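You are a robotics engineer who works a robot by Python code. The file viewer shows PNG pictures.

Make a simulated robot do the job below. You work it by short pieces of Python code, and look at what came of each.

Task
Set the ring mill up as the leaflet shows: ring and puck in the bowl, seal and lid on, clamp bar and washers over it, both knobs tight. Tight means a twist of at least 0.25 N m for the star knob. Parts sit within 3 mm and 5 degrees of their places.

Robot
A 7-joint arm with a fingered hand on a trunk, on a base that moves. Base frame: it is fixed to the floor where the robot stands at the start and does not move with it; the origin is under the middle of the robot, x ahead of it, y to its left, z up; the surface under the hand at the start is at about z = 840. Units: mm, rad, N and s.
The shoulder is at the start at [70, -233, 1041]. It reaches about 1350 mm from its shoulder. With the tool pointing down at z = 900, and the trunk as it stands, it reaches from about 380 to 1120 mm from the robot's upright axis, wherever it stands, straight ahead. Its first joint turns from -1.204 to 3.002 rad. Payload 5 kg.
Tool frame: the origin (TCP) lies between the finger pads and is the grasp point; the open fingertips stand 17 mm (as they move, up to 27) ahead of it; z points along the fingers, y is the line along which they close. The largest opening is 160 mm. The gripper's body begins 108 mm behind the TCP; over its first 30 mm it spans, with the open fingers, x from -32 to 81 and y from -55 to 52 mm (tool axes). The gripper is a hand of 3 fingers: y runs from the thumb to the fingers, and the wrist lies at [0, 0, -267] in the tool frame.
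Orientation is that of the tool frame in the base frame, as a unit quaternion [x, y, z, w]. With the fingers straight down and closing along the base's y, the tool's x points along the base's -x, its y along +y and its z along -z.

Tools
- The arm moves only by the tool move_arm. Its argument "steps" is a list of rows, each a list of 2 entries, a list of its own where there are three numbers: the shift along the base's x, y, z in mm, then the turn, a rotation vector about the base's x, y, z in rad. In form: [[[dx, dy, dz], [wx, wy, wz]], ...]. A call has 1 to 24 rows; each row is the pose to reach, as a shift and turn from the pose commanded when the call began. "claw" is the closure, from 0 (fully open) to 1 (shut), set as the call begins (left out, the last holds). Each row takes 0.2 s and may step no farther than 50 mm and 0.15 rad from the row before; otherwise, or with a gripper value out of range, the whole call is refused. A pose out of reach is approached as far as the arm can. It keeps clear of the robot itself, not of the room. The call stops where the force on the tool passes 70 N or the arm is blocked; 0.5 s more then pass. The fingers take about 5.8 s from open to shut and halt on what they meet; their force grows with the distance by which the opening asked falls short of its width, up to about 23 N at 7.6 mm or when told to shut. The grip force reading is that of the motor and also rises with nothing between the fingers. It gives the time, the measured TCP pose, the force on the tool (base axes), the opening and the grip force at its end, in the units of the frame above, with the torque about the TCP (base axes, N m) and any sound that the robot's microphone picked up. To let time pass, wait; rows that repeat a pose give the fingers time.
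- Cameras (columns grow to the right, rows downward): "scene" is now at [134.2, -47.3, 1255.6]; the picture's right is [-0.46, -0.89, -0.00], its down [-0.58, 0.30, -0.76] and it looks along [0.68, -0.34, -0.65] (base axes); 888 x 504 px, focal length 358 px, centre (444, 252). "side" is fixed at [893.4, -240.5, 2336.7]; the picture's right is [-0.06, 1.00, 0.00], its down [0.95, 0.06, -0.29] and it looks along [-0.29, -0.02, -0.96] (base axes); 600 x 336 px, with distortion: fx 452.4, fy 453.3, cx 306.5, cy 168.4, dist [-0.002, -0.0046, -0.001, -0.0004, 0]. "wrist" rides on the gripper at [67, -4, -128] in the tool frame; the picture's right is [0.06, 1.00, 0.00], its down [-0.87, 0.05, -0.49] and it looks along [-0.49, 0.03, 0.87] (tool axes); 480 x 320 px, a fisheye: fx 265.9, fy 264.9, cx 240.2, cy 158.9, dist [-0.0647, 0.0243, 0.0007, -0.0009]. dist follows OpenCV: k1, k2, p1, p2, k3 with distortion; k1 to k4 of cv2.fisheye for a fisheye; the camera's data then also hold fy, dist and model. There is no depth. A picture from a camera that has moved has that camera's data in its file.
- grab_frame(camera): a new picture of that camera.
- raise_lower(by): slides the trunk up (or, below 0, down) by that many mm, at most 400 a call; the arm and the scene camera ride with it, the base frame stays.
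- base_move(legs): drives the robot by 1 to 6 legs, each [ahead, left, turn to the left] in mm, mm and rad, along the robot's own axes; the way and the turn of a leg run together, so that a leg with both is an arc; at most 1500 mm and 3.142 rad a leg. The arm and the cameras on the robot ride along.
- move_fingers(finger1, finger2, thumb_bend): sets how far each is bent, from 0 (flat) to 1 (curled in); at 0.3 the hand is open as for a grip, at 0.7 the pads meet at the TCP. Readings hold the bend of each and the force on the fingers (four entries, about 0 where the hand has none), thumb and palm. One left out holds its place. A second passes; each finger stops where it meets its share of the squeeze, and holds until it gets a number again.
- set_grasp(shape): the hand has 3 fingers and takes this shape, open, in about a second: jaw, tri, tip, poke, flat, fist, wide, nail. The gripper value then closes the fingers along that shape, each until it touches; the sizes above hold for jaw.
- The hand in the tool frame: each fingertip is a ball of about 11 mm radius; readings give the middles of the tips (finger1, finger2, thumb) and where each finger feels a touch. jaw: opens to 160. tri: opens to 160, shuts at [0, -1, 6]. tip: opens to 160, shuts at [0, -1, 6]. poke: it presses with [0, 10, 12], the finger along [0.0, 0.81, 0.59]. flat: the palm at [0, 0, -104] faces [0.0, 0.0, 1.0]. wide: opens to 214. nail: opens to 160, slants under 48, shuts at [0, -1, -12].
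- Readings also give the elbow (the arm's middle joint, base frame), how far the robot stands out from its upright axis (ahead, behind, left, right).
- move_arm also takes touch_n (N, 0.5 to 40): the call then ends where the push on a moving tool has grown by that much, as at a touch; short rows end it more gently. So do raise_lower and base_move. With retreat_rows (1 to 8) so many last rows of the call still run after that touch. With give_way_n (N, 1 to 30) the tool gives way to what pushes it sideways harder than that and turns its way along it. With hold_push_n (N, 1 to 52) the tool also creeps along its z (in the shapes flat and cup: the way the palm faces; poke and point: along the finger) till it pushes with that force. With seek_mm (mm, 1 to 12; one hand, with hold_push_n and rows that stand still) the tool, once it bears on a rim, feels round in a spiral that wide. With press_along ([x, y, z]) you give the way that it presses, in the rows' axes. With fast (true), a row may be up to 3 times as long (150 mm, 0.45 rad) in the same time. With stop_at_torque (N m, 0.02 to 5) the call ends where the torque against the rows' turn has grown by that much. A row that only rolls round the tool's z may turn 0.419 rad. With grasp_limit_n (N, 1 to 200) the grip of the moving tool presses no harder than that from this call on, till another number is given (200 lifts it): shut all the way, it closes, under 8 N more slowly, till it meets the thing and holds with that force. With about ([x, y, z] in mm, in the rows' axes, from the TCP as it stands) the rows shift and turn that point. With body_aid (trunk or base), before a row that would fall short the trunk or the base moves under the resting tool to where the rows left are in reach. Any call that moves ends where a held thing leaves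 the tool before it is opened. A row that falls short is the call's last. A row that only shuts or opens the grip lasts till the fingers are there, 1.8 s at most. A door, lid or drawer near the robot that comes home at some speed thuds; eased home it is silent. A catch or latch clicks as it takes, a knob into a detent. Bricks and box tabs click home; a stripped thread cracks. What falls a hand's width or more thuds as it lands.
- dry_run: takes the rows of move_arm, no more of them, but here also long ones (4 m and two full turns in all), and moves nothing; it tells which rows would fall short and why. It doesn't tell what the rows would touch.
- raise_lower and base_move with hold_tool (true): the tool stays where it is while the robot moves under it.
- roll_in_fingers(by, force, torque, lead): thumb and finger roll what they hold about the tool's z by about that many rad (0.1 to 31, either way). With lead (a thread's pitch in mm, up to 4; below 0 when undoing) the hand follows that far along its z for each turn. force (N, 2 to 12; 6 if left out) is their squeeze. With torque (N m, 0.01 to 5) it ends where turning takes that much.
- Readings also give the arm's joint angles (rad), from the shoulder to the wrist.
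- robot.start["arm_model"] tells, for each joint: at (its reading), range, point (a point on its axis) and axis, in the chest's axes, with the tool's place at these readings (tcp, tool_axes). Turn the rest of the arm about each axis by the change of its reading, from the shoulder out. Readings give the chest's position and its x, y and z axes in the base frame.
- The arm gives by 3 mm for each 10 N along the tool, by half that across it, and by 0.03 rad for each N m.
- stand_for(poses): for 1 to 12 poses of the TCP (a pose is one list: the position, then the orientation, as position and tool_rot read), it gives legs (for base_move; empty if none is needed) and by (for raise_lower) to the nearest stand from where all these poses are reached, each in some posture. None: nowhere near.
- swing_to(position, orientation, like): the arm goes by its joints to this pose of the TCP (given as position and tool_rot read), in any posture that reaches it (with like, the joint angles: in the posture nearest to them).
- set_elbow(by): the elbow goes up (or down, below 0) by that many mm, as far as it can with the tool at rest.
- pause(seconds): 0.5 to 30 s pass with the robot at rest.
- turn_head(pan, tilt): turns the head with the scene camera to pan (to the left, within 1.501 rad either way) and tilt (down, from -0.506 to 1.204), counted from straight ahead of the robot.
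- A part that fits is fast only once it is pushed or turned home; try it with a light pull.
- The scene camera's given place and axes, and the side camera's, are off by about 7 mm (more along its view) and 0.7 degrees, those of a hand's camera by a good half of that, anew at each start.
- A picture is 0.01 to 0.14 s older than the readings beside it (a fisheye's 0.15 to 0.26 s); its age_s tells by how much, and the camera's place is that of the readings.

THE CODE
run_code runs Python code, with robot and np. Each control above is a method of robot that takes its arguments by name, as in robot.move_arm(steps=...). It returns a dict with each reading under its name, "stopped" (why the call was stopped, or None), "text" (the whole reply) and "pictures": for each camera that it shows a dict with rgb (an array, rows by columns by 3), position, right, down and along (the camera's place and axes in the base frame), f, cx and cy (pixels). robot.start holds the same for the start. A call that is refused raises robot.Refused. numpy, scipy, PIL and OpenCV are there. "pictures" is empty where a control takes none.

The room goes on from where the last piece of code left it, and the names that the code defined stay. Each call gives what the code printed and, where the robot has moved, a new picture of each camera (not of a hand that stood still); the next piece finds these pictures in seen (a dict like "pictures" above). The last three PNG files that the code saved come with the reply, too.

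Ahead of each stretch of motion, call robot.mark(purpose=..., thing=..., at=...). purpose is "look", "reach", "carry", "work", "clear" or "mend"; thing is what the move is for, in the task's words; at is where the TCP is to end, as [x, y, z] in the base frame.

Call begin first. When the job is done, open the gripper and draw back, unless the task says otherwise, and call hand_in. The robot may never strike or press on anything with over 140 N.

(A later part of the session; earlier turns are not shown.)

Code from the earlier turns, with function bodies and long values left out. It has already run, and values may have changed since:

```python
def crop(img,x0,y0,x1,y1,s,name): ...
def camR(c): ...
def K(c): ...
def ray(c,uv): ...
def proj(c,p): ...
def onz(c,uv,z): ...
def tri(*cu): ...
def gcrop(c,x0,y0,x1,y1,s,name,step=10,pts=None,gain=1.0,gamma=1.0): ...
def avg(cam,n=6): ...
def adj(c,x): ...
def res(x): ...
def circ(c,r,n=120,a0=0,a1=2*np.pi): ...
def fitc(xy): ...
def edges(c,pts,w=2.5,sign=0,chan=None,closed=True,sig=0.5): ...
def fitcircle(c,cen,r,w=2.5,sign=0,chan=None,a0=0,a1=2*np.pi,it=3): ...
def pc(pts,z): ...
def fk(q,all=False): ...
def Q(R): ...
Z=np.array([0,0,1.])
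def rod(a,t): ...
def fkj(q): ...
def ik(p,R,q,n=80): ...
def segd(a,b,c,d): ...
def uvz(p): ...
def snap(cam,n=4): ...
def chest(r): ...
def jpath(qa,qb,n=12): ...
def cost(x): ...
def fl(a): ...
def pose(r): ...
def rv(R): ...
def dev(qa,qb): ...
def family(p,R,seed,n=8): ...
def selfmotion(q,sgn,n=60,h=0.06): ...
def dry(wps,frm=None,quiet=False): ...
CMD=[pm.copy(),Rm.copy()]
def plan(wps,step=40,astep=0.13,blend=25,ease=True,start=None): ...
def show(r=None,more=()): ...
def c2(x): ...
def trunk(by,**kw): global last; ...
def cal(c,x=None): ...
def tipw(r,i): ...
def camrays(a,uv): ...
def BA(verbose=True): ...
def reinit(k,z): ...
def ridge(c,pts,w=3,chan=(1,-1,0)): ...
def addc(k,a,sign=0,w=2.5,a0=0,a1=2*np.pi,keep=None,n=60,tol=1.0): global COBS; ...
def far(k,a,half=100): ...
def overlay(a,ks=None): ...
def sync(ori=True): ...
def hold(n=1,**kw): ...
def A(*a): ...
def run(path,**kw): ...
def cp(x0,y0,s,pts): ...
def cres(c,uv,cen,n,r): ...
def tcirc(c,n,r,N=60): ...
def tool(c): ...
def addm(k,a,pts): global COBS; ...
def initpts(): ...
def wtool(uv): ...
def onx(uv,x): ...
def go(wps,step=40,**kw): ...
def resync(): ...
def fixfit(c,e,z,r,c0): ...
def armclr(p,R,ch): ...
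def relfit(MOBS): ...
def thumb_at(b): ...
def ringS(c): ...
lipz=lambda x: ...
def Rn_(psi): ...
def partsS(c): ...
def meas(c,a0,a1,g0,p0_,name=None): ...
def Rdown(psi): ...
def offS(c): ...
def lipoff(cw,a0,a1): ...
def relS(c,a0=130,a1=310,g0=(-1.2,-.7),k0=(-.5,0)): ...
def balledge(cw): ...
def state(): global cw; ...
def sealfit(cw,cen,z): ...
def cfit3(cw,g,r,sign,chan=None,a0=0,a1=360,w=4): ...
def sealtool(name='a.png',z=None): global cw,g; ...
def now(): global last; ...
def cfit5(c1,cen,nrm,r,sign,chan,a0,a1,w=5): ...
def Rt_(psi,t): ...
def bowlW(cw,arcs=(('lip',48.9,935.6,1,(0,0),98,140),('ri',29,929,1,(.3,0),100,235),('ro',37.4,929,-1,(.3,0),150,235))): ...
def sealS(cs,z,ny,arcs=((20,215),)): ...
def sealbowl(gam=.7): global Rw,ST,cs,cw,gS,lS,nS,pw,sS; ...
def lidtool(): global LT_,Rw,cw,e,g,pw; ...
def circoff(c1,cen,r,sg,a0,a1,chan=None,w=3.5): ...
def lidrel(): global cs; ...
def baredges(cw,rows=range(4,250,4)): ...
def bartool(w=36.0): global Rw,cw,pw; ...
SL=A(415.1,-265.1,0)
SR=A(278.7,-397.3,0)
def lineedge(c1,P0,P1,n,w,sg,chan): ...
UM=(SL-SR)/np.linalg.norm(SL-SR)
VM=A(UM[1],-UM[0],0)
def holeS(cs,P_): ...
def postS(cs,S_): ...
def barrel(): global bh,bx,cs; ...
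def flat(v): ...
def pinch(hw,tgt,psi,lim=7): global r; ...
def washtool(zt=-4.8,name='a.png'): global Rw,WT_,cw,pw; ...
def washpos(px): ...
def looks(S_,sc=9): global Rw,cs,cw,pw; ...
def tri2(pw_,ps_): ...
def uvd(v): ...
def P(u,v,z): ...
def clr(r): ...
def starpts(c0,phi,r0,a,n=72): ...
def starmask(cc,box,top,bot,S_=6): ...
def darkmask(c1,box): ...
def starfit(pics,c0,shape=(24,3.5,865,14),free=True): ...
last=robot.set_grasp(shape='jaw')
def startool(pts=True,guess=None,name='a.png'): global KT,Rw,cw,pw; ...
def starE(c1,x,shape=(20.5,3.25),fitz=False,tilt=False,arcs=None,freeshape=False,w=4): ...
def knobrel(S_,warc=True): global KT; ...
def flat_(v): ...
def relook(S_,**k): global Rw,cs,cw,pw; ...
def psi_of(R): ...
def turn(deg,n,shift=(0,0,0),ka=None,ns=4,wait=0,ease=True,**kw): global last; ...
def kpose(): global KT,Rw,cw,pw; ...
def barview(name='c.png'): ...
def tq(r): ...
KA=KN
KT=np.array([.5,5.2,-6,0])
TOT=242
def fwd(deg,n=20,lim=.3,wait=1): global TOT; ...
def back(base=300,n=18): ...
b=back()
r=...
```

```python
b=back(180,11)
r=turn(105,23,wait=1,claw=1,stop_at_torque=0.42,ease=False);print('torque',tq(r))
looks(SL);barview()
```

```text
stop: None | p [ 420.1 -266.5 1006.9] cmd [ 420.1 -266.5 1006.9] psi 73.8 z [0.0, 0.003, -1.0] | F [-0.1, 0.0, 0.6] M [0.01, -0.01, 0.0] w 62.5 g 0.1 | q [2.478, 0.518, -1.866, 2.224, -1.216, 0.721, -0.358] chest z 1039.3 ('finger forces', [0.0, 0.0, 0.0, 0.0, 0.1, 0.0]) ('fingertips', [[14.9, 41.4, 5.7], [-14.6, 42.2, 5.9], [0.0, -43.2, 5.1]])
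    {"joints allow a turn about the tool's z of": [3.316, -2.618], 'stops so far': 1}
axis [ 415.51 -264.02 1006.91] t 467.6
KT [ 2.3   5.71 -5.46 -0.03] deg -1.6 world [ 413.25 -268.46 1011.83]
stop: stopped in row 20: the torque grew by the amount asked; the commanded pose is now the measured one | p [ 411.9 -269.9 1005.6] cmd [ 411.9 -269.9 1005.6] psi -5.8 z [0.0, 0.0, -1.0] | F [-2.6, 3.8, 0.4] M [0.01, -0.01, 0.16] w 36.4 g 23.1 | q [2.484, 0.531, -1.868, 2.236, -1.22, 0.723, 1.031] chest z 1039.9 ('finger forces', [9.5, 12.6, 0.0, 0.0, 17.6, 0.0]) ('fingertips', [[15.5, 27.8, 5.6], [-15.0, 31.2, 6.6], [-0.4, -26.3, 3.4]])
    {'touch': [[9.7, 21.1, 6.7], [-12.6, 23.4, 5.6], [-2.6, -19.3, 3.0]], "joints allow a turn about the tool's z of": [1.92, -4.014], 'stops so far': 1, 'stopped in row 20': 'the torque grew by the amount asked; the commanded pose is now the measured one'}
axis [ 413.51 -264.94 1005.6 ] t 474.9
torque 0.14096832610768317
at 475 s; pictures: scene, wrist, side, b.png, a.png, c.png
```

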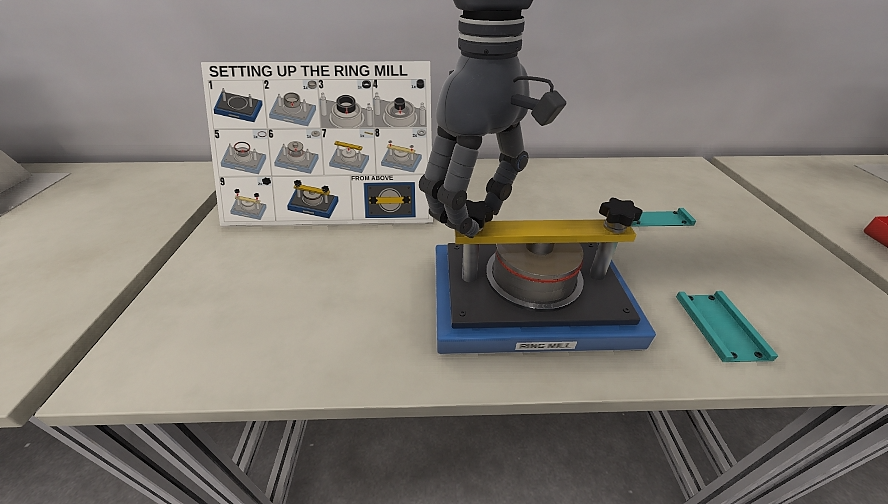

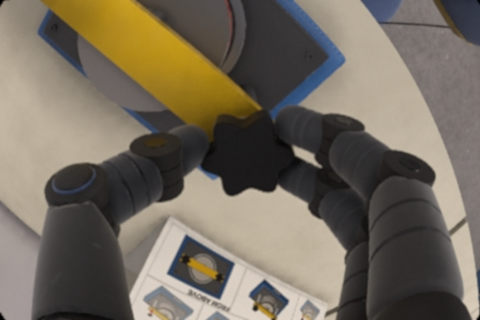

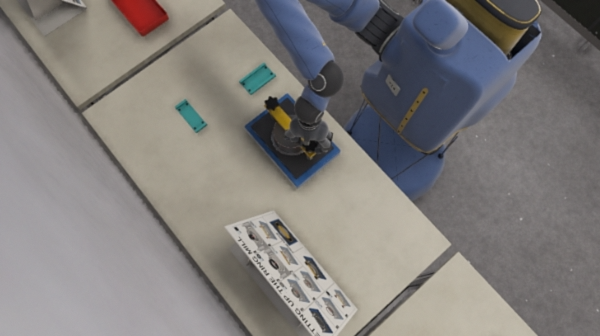

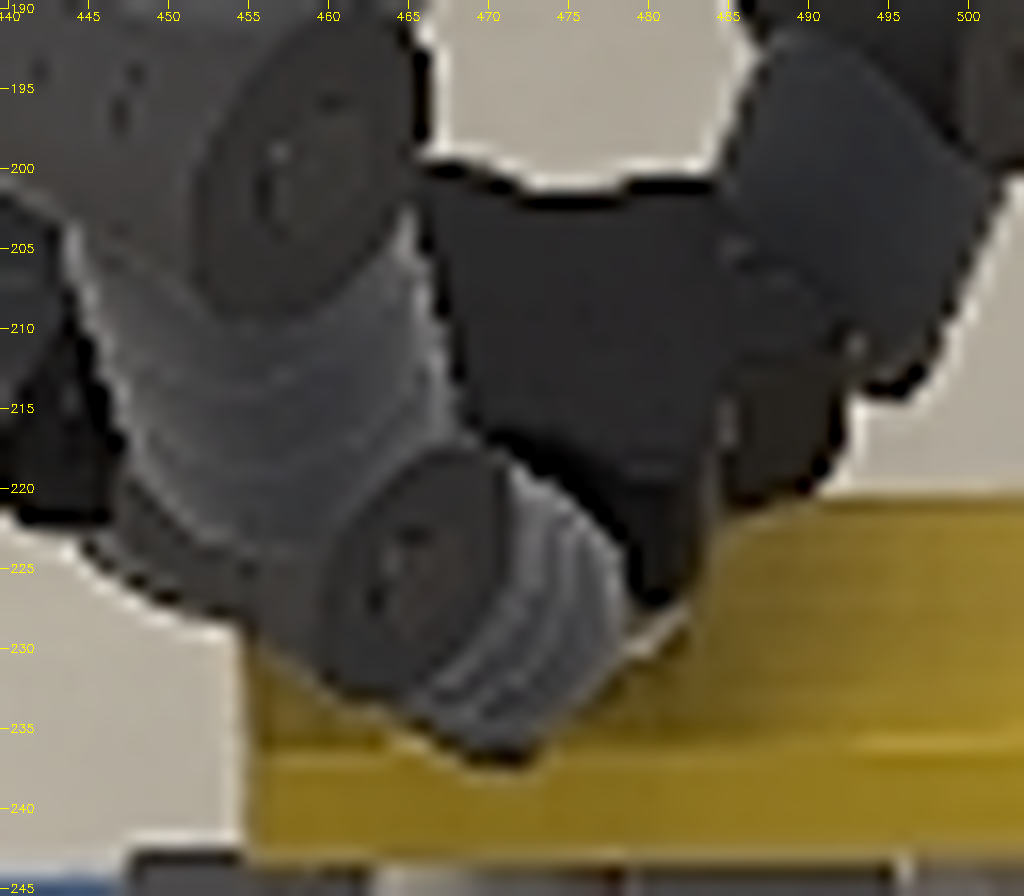

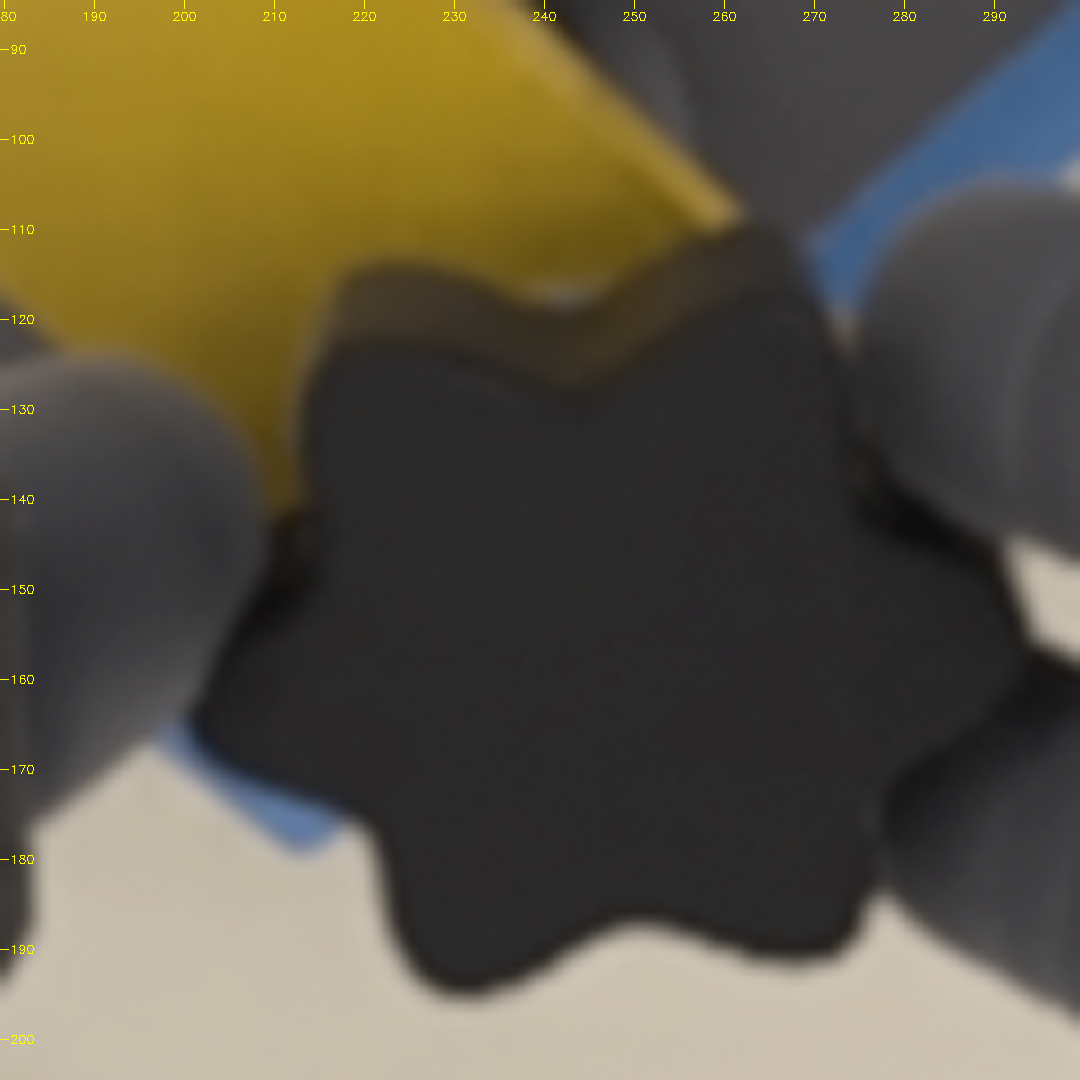

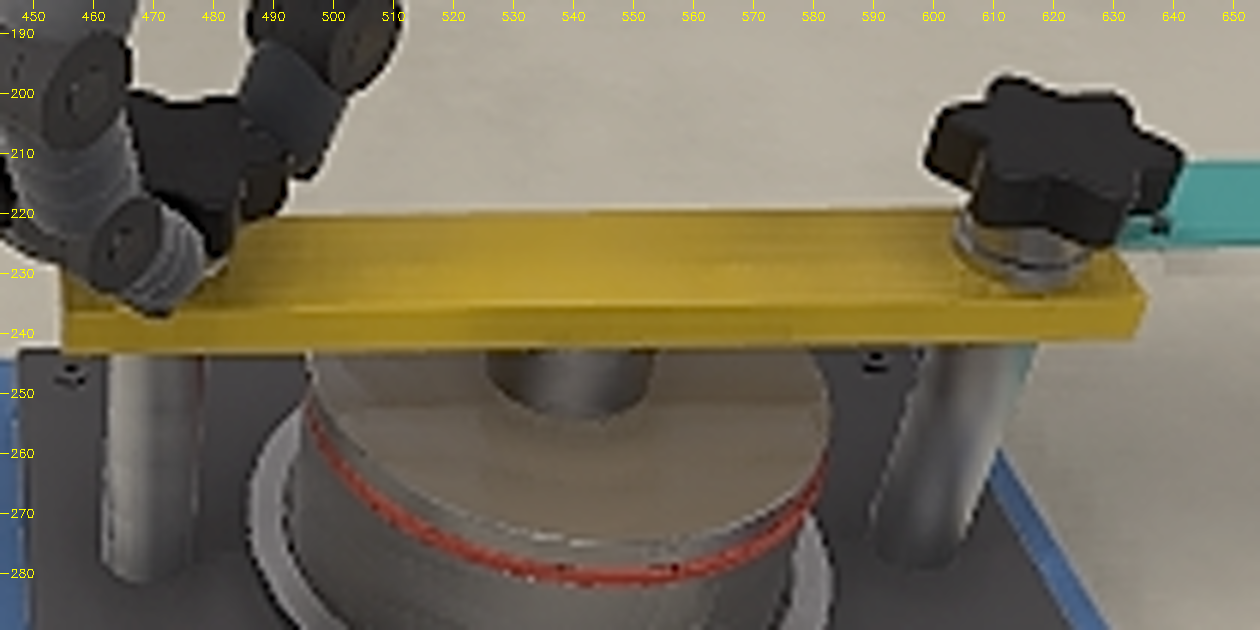

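```python
resync()
robot.mark(purpose='clear',thing='second star knob',at=fl(flat(CMD[0])+Z*1045))
hold(1,claw=.61);show()
Rr=Rdown(-7);gr=SR-Rr@KA
robot.mark(purpose='reach',thing='first star knob',at=fl(flat(gr)+Z*1005.5))
wps=[(flat(CMD[0])+Z*1052,CMD[1]),(flat(gr)+Z*1052,Rr),(flat(gr)+Z*1038,Rr)]
path=plan(wps,step=30,blend=9);print(np.array([p for p,_ in path]).round(0))
r=run(path);show()
cw=snap('wrist',6);pw,Rw=tool(cw);cs=snap('scene',8)
kt=Rw.T@(SR+Z*1010-pw);print(kt)
o=starE(cw,np.r_[kt,0],fitz=False,arcs=((-70,70),(110,250)));print(o[:4],pw,pw+Rw@o[0][:3])
gcrop(cw,150,40,350,210,5,'a.png',pts=o[4],gamma=.6);barview()
```

```text
stop: None | p [ 412.4 -270.  1005. ] cmd [ 411.58 -269.86 1005.75] psi -6.2 z [0.0, 0.0, -1.0] | F [-0.3, -0.6, 0.6] M [0.01, -0.03, -0.02] w 62.9 g 0.0 | q [2.484, 0.531, -1.868, 2.236, -1.22, 0.723, 1.037] chest z 1039.8
    {'mean force': [-1.34, 0.86, 0.09], "joints allow a turn about the tool's z of": [1.92, -4.014], 'stops so far': 1}
[[ 412. -270. 1020.]
 [ 411. -271. 1044.]
 [ 395. -286. 1052.]
 [ 375. -306. 1052.]
 [ 354. -327. 1052.]
 [ 333. -347. 1052.]
 [ 312. -368. 1052.]
 [ 291. -388. 1052.]
 [ 279. -400. 1047.]
 [ 277. -402. 1038.]]
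stop: None | p [ 277.9 -402.2 1039.5] cmd [ 276.99 -402.23 1038.  ] psi -7.1 z [-0.002, 0.0, -1.0] | F [-0.1, 0.4, -0.1] M [-0.01, -0.01, 0.01] w 62.3 g 0.0 | q [2.702, 0.805, -2.11, 2.255, -1.391, 0.773, 0.642] chest z 1039.4
    {"joints allow a turn about the tool's z of": [2.269, -3.665], 'stops so far': 1}
[ 0.5   3.76 28.88]
(array([ 0.33,  4.58, 28.88,  0.02]), array([20.5 ,  3.25]), array([0., 0.]), np.float64(0.24196308735917646)) [ 278.74 -401.07 1038.89] [ 278.97 -396.51 1010.  ]
at 479 s; pictures: scene, wrist, side, a.png, c.png
```

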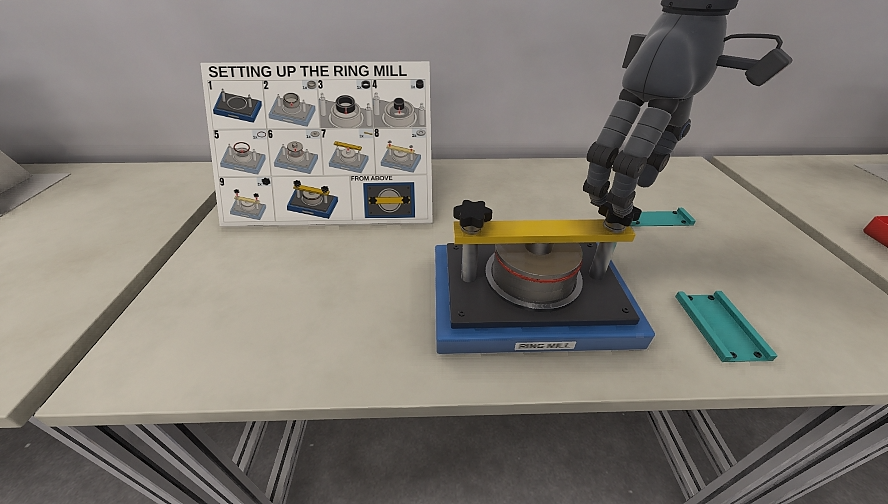

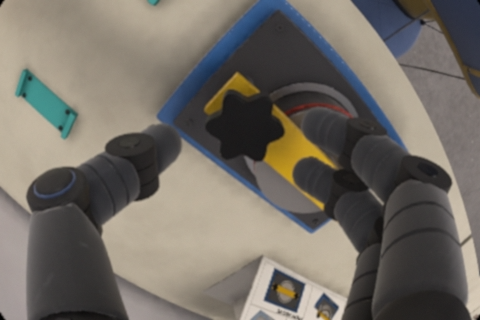

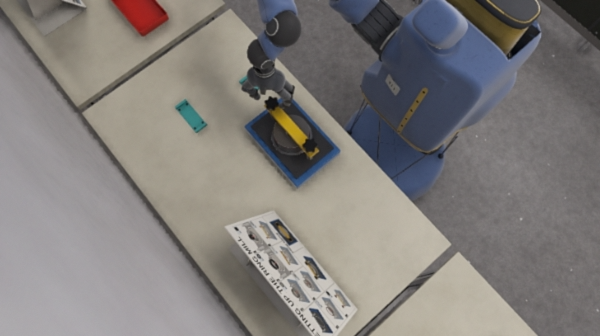

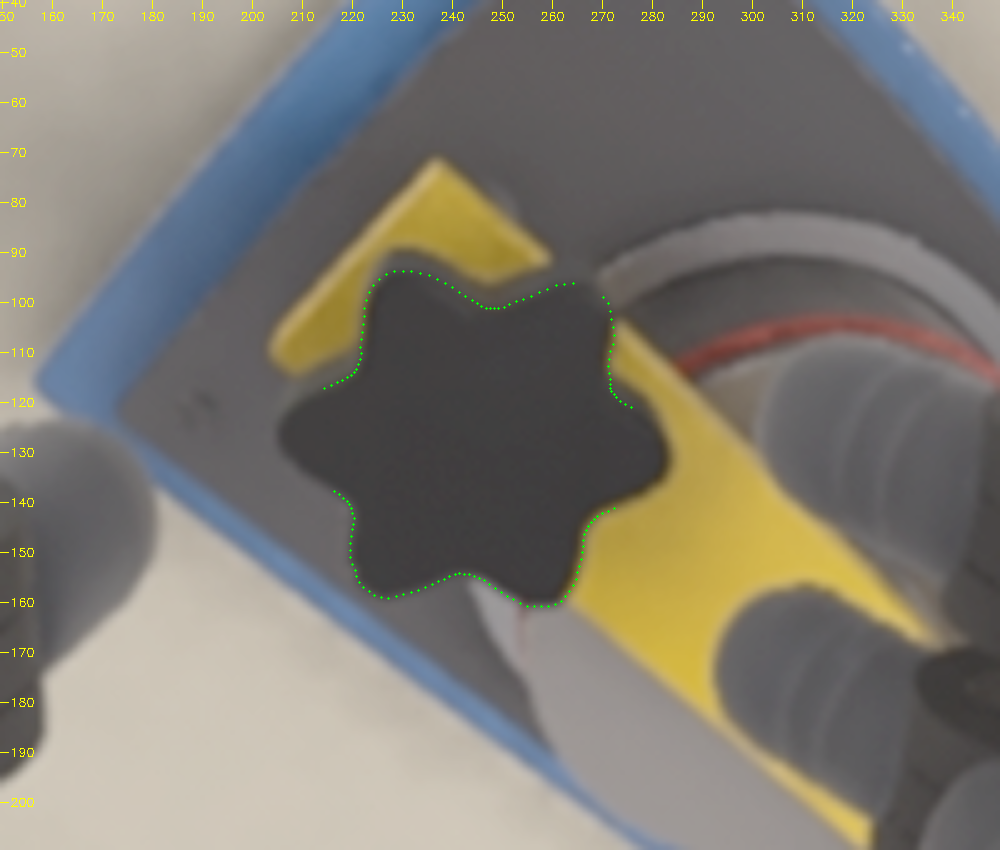

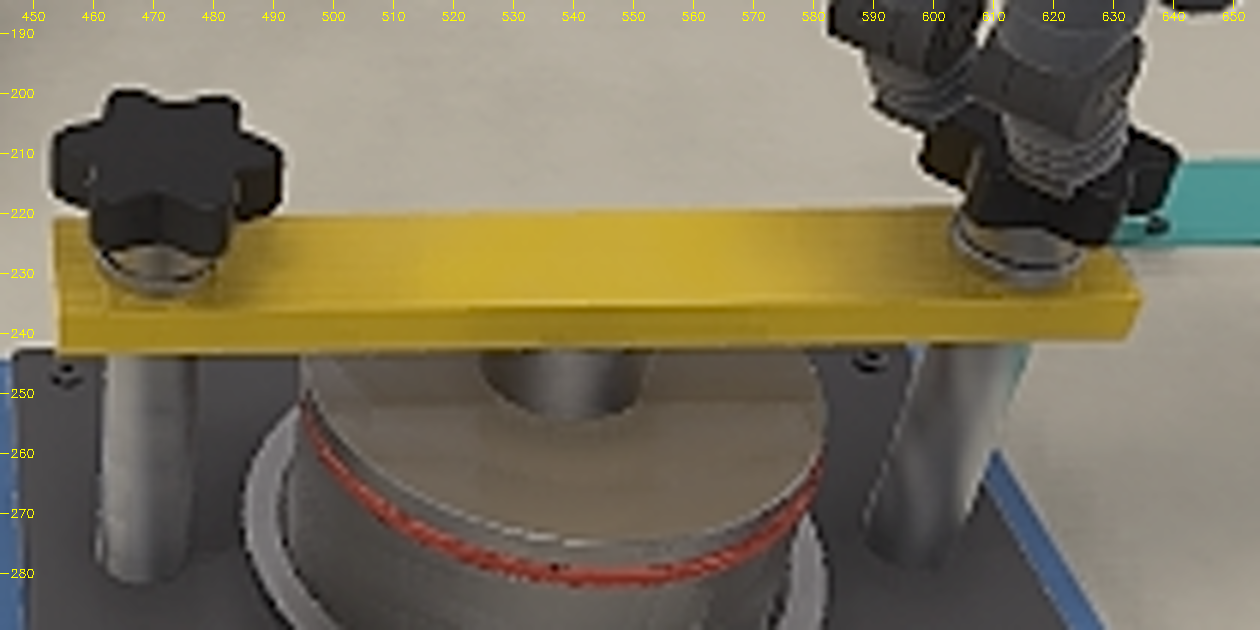

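```python
CS0=cs
d=flat(Rw@A(1.2,-.8,0));p0=CMD[0].copy()
r=run(plan([(p0+d-Z*12,Rdown(-8)),(p0+d-Z*33.3,Rdown(-8))],step=12,blend=4));show()
KT=np.array([.5,5.5,-6,0]);kpose()
if np.linalg.norm(r['contact_force'])<3 and abs(KT[0]-.5)<2 and abs(KT[1]-5.5)<2:
    robot.mark(purpose='work',thing='first star knob',at=fl(CMD[0]))
    r=turn(36,12,wait=1,claw=1,stop_at_torque=0.38,ease=False);print('torque',tq(r))
looks(SR)
```

```text
stop: None | p [ 276.2 -403.5 1004.6] cmd [ 275.7  -402.87 1004.7 ] psi -8.1 z [0.002, -0.004, -1.0] | F [-0.1, 0.7, -1.0] M [-0.04, 0.01, 0.02] w 62.3 g 0.0 | q [2.655, 0.829, -2.108, 2.3, -1.363, 0.71, 0.702] chest z 1039.4
    {"joints allow a turn about the tool's z of": [2.269, -3.665], 'stops so far': 1}
KT [ 1.61  6.43 -7.61 -0.  ] deg -0.0 world [ 275.31 -396.45 1011.78]
stop: stopped in row 5: the torque grew by the amount asked; the commanded pose is now the measured one | p [ 274.  -401.6 1003.2] cmd [ 274.  -401.6 1003.2] psi -17.6 z [0.005, 0.003, -1.0] | F [-2.2, 0.9, 0.1] M [0.06, -0.04, 0.16] w 35.8 g 23.2 | q [2.653, 0.838, -2.105, 2.306, -1.363, 0.714, 0.867] chest z 1039.6 ('finger forces', [10.3, 11.1, 0.1, 0.0, 17.7, 0.1]) ('fingertips', [[14.7, 26.6, 5.6], [-16.2, 31.5, 5.7], [-0.7, -26.7, 3.7]])
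    {'touch': [[10.5, 21.2, 6.2], [-12.3, 24.2, 6.2], [-2.4, -19.1, 4.1]], "joints allow a turn about the tool's z of": [2.094, -3.84], 'stops so far': 1, 'stopped in row 5': 'the torque grew by the amount asked; the commanded pose is now the measured one'}
axis [ 276.59 -397.07 1003.23] t 482.9
torque 0.1477057127779095
at 483 s; pictures: scene, wrist, side, b.png, a.png
```

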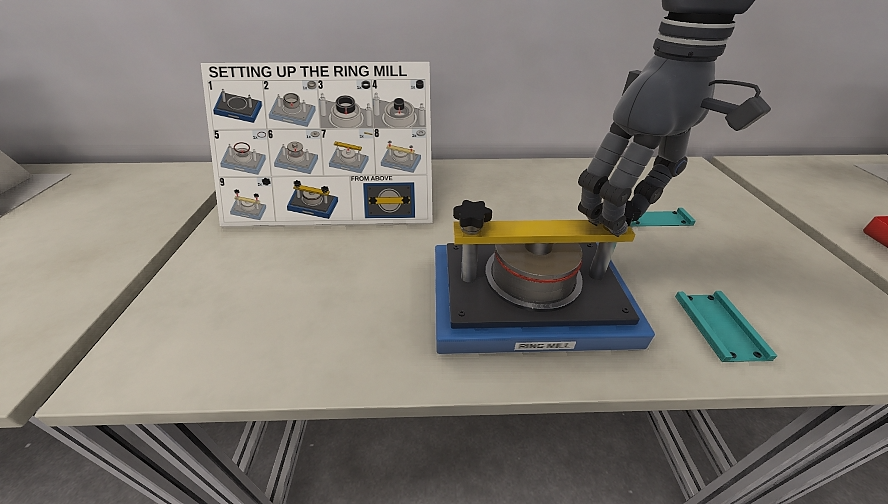

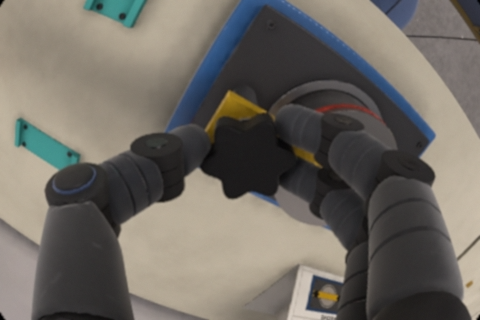

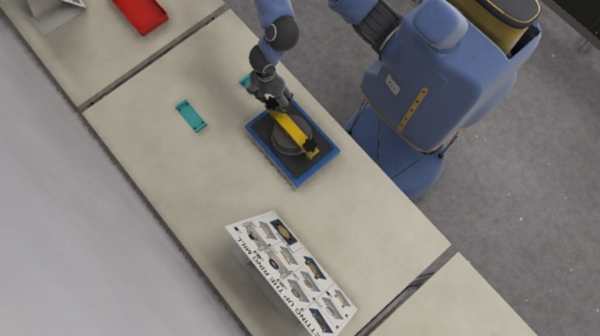

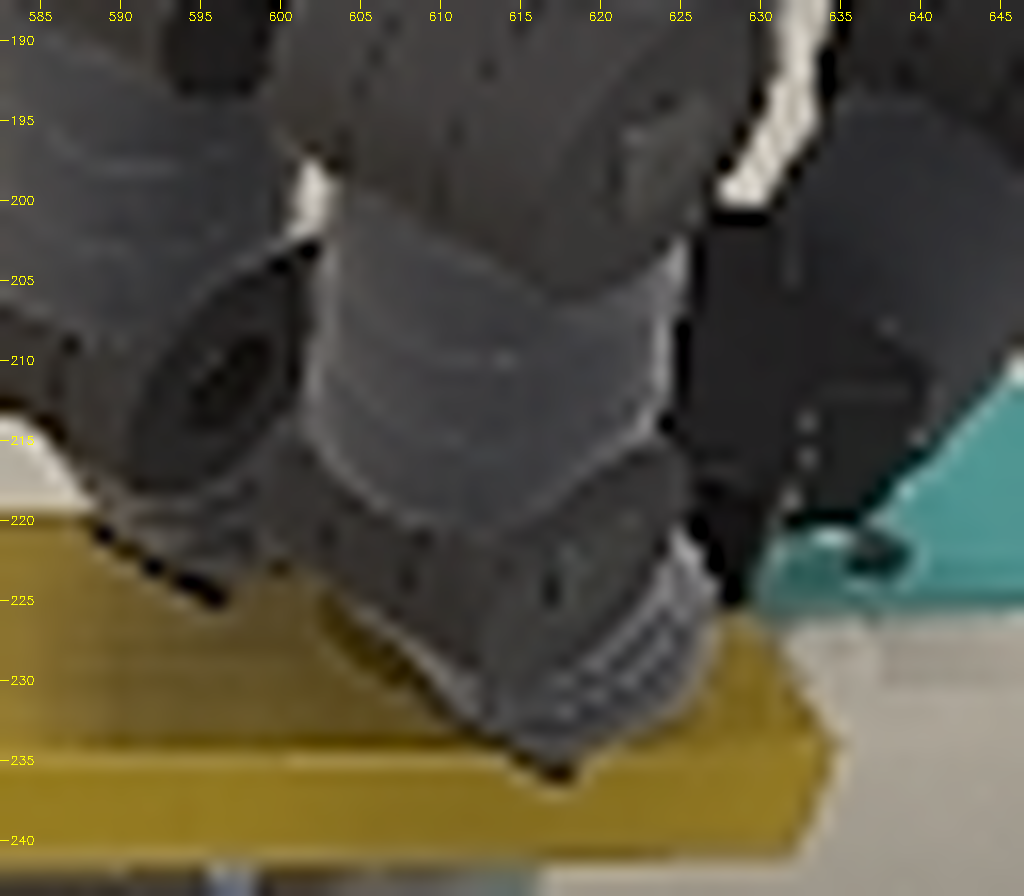

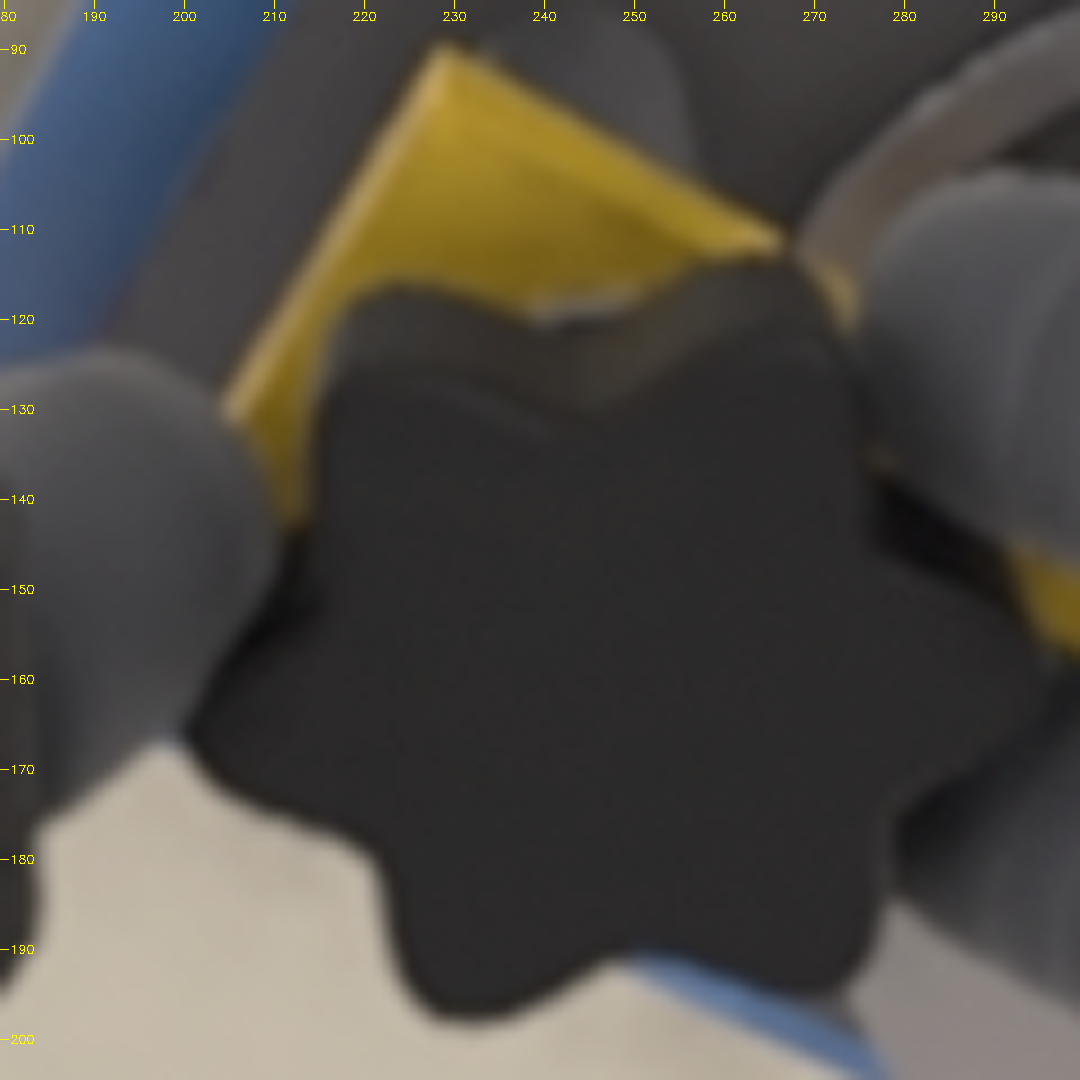

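```python
resync();p0=CMD[0].copy()
end=flat(p0)-70*UM+25*VM+Z*1130
path=plan([(flat(p0)+Z*1062,CMD[1]),(end,CMD[1])],step=30,blend=12)
if dry(path).startswith('every'):
    robot.mark(purpose='clear',thing='first star knob',at=fl(end))
    hold(1,claw=.61)
    r=run(path,claw=.25);show()
cs=snap('scene',10);cw=snap('wrist',6);cd=snap('side',8)
gcrop(cs,425,185,670,365,5,'a.png',gamma=.8,step=20)
gcrop(cs,195,55,440,232,5,'b.png',gamma=1,step=20)
gcrop(cw,0,0,480,320,2.5,'c.png',gamma=.8,step=40)
```

```text
every row is in reach
stop: None | p [ 239.8 -468.4 1130.3] cmd [ 240.31 -468.31 1130.  ] psi -17.8 z [0.005, 0.005, -1.0] | F [-0.3, 0.3, 0.4] M [-0.01, -0.02, 0.04] w 117.8 g 0.0 | q [2.943, 0.742, -2.389, 2.061, -1.456, 0.899, 0.483] chest z 1039.8
    {"joints allow a turn about the tool's z of": [2.443, -3.491], 'stops so far': 1}
at 486 s; pictures: scene, wrist, side, a.png, b.png, c.png
```

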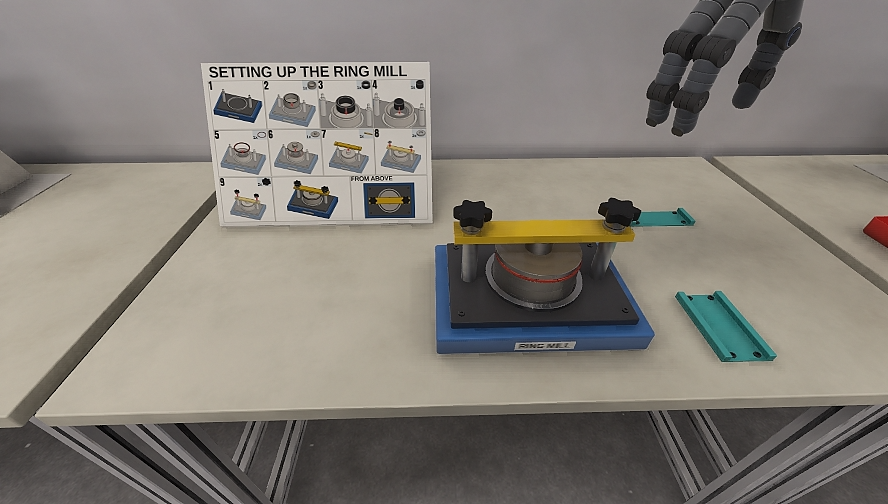

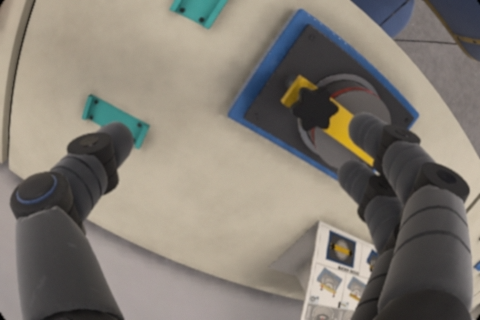

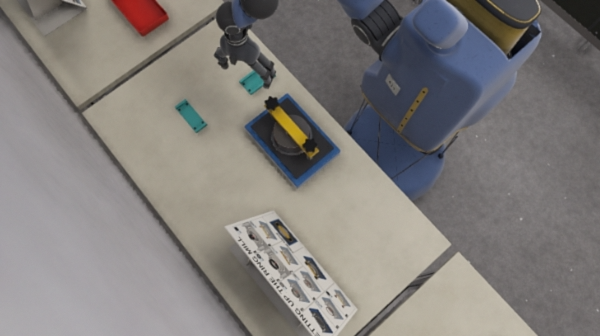

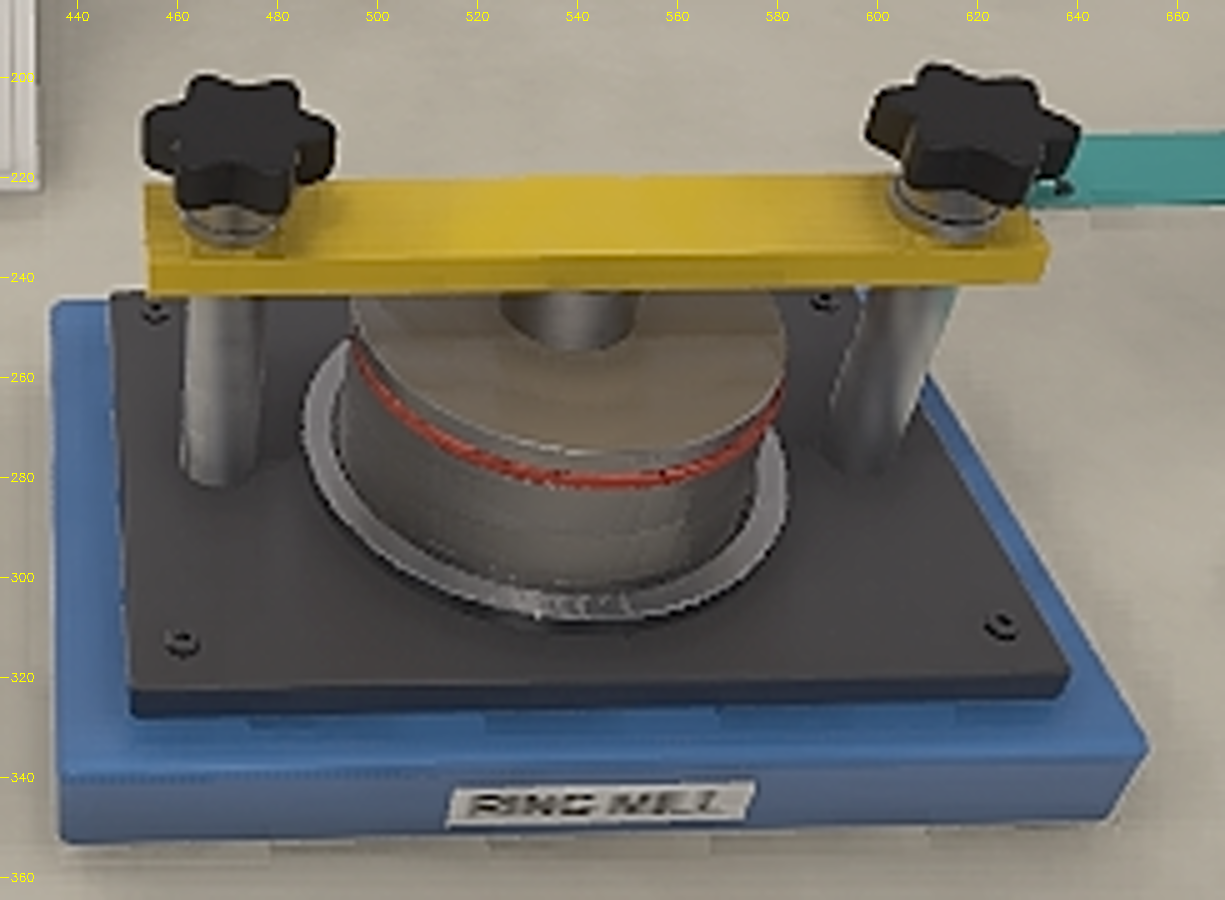

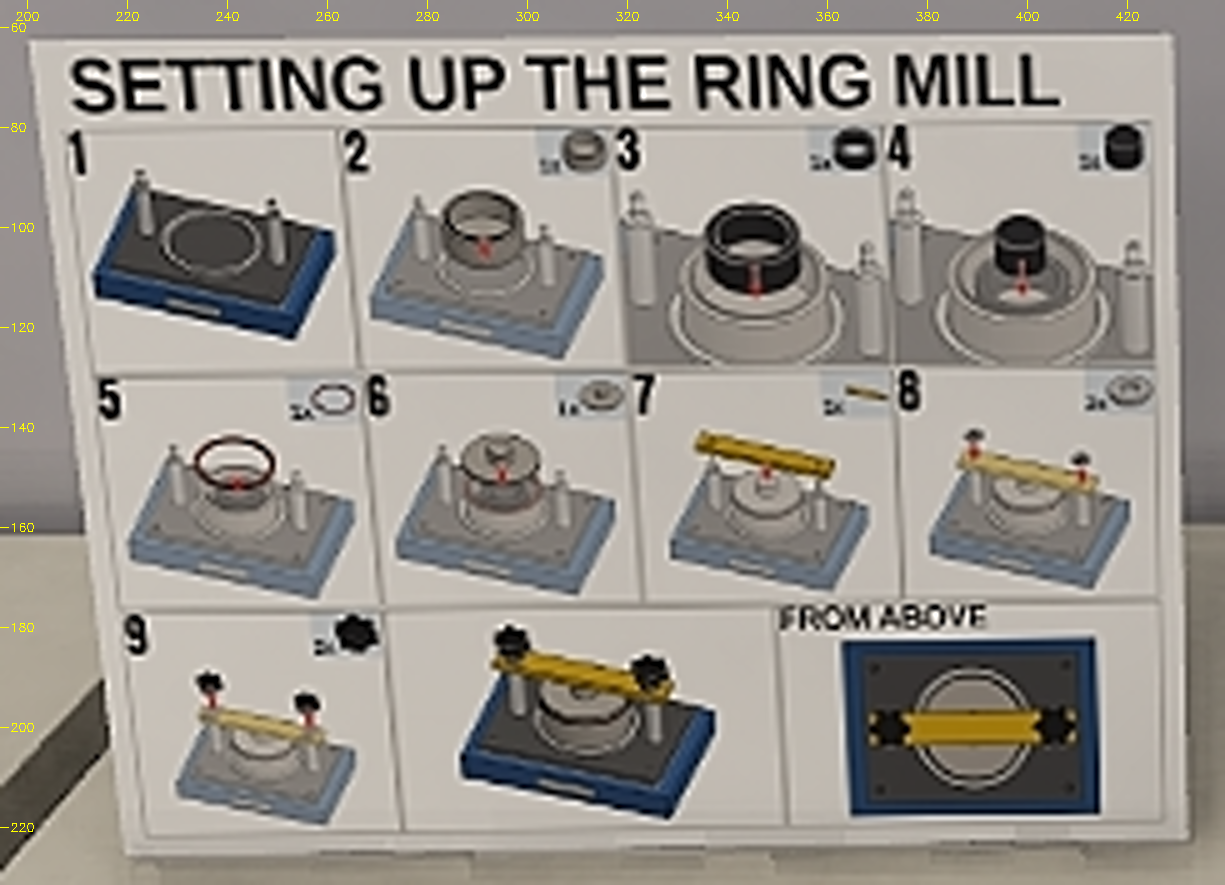

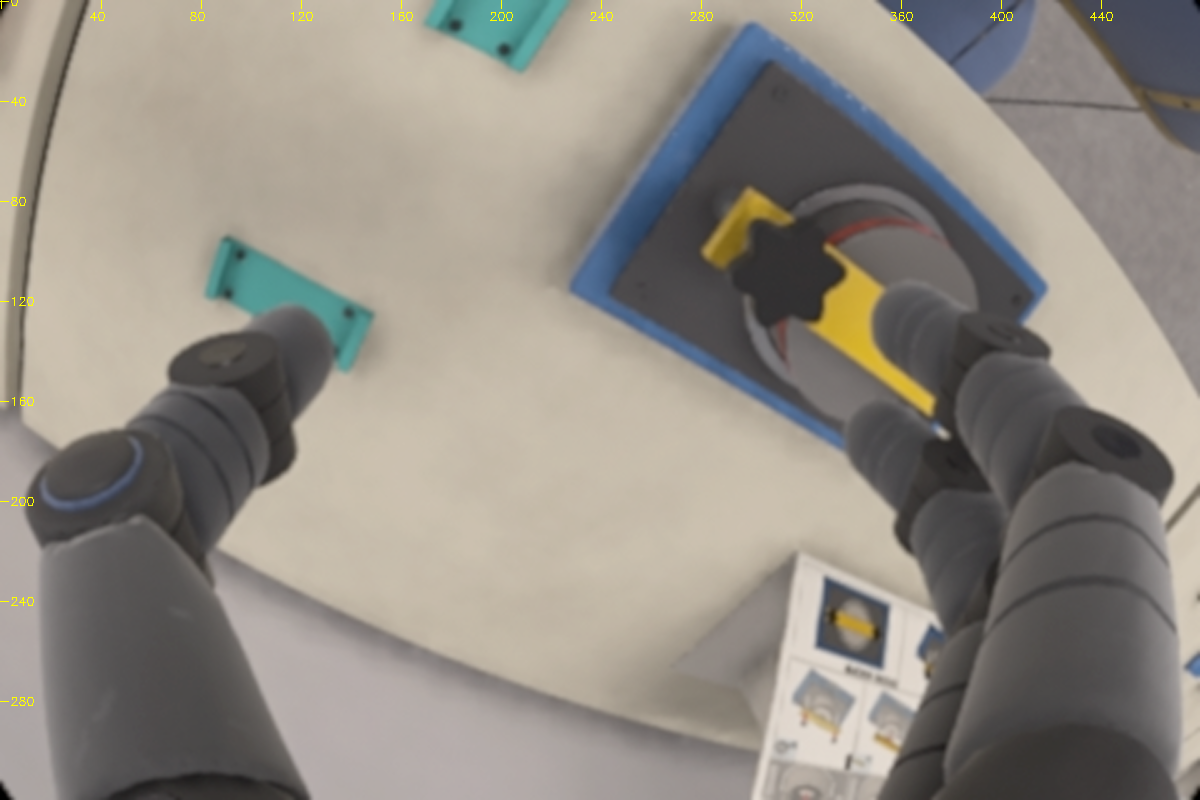

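Request:
hand_in()

```text
Handed in.
```

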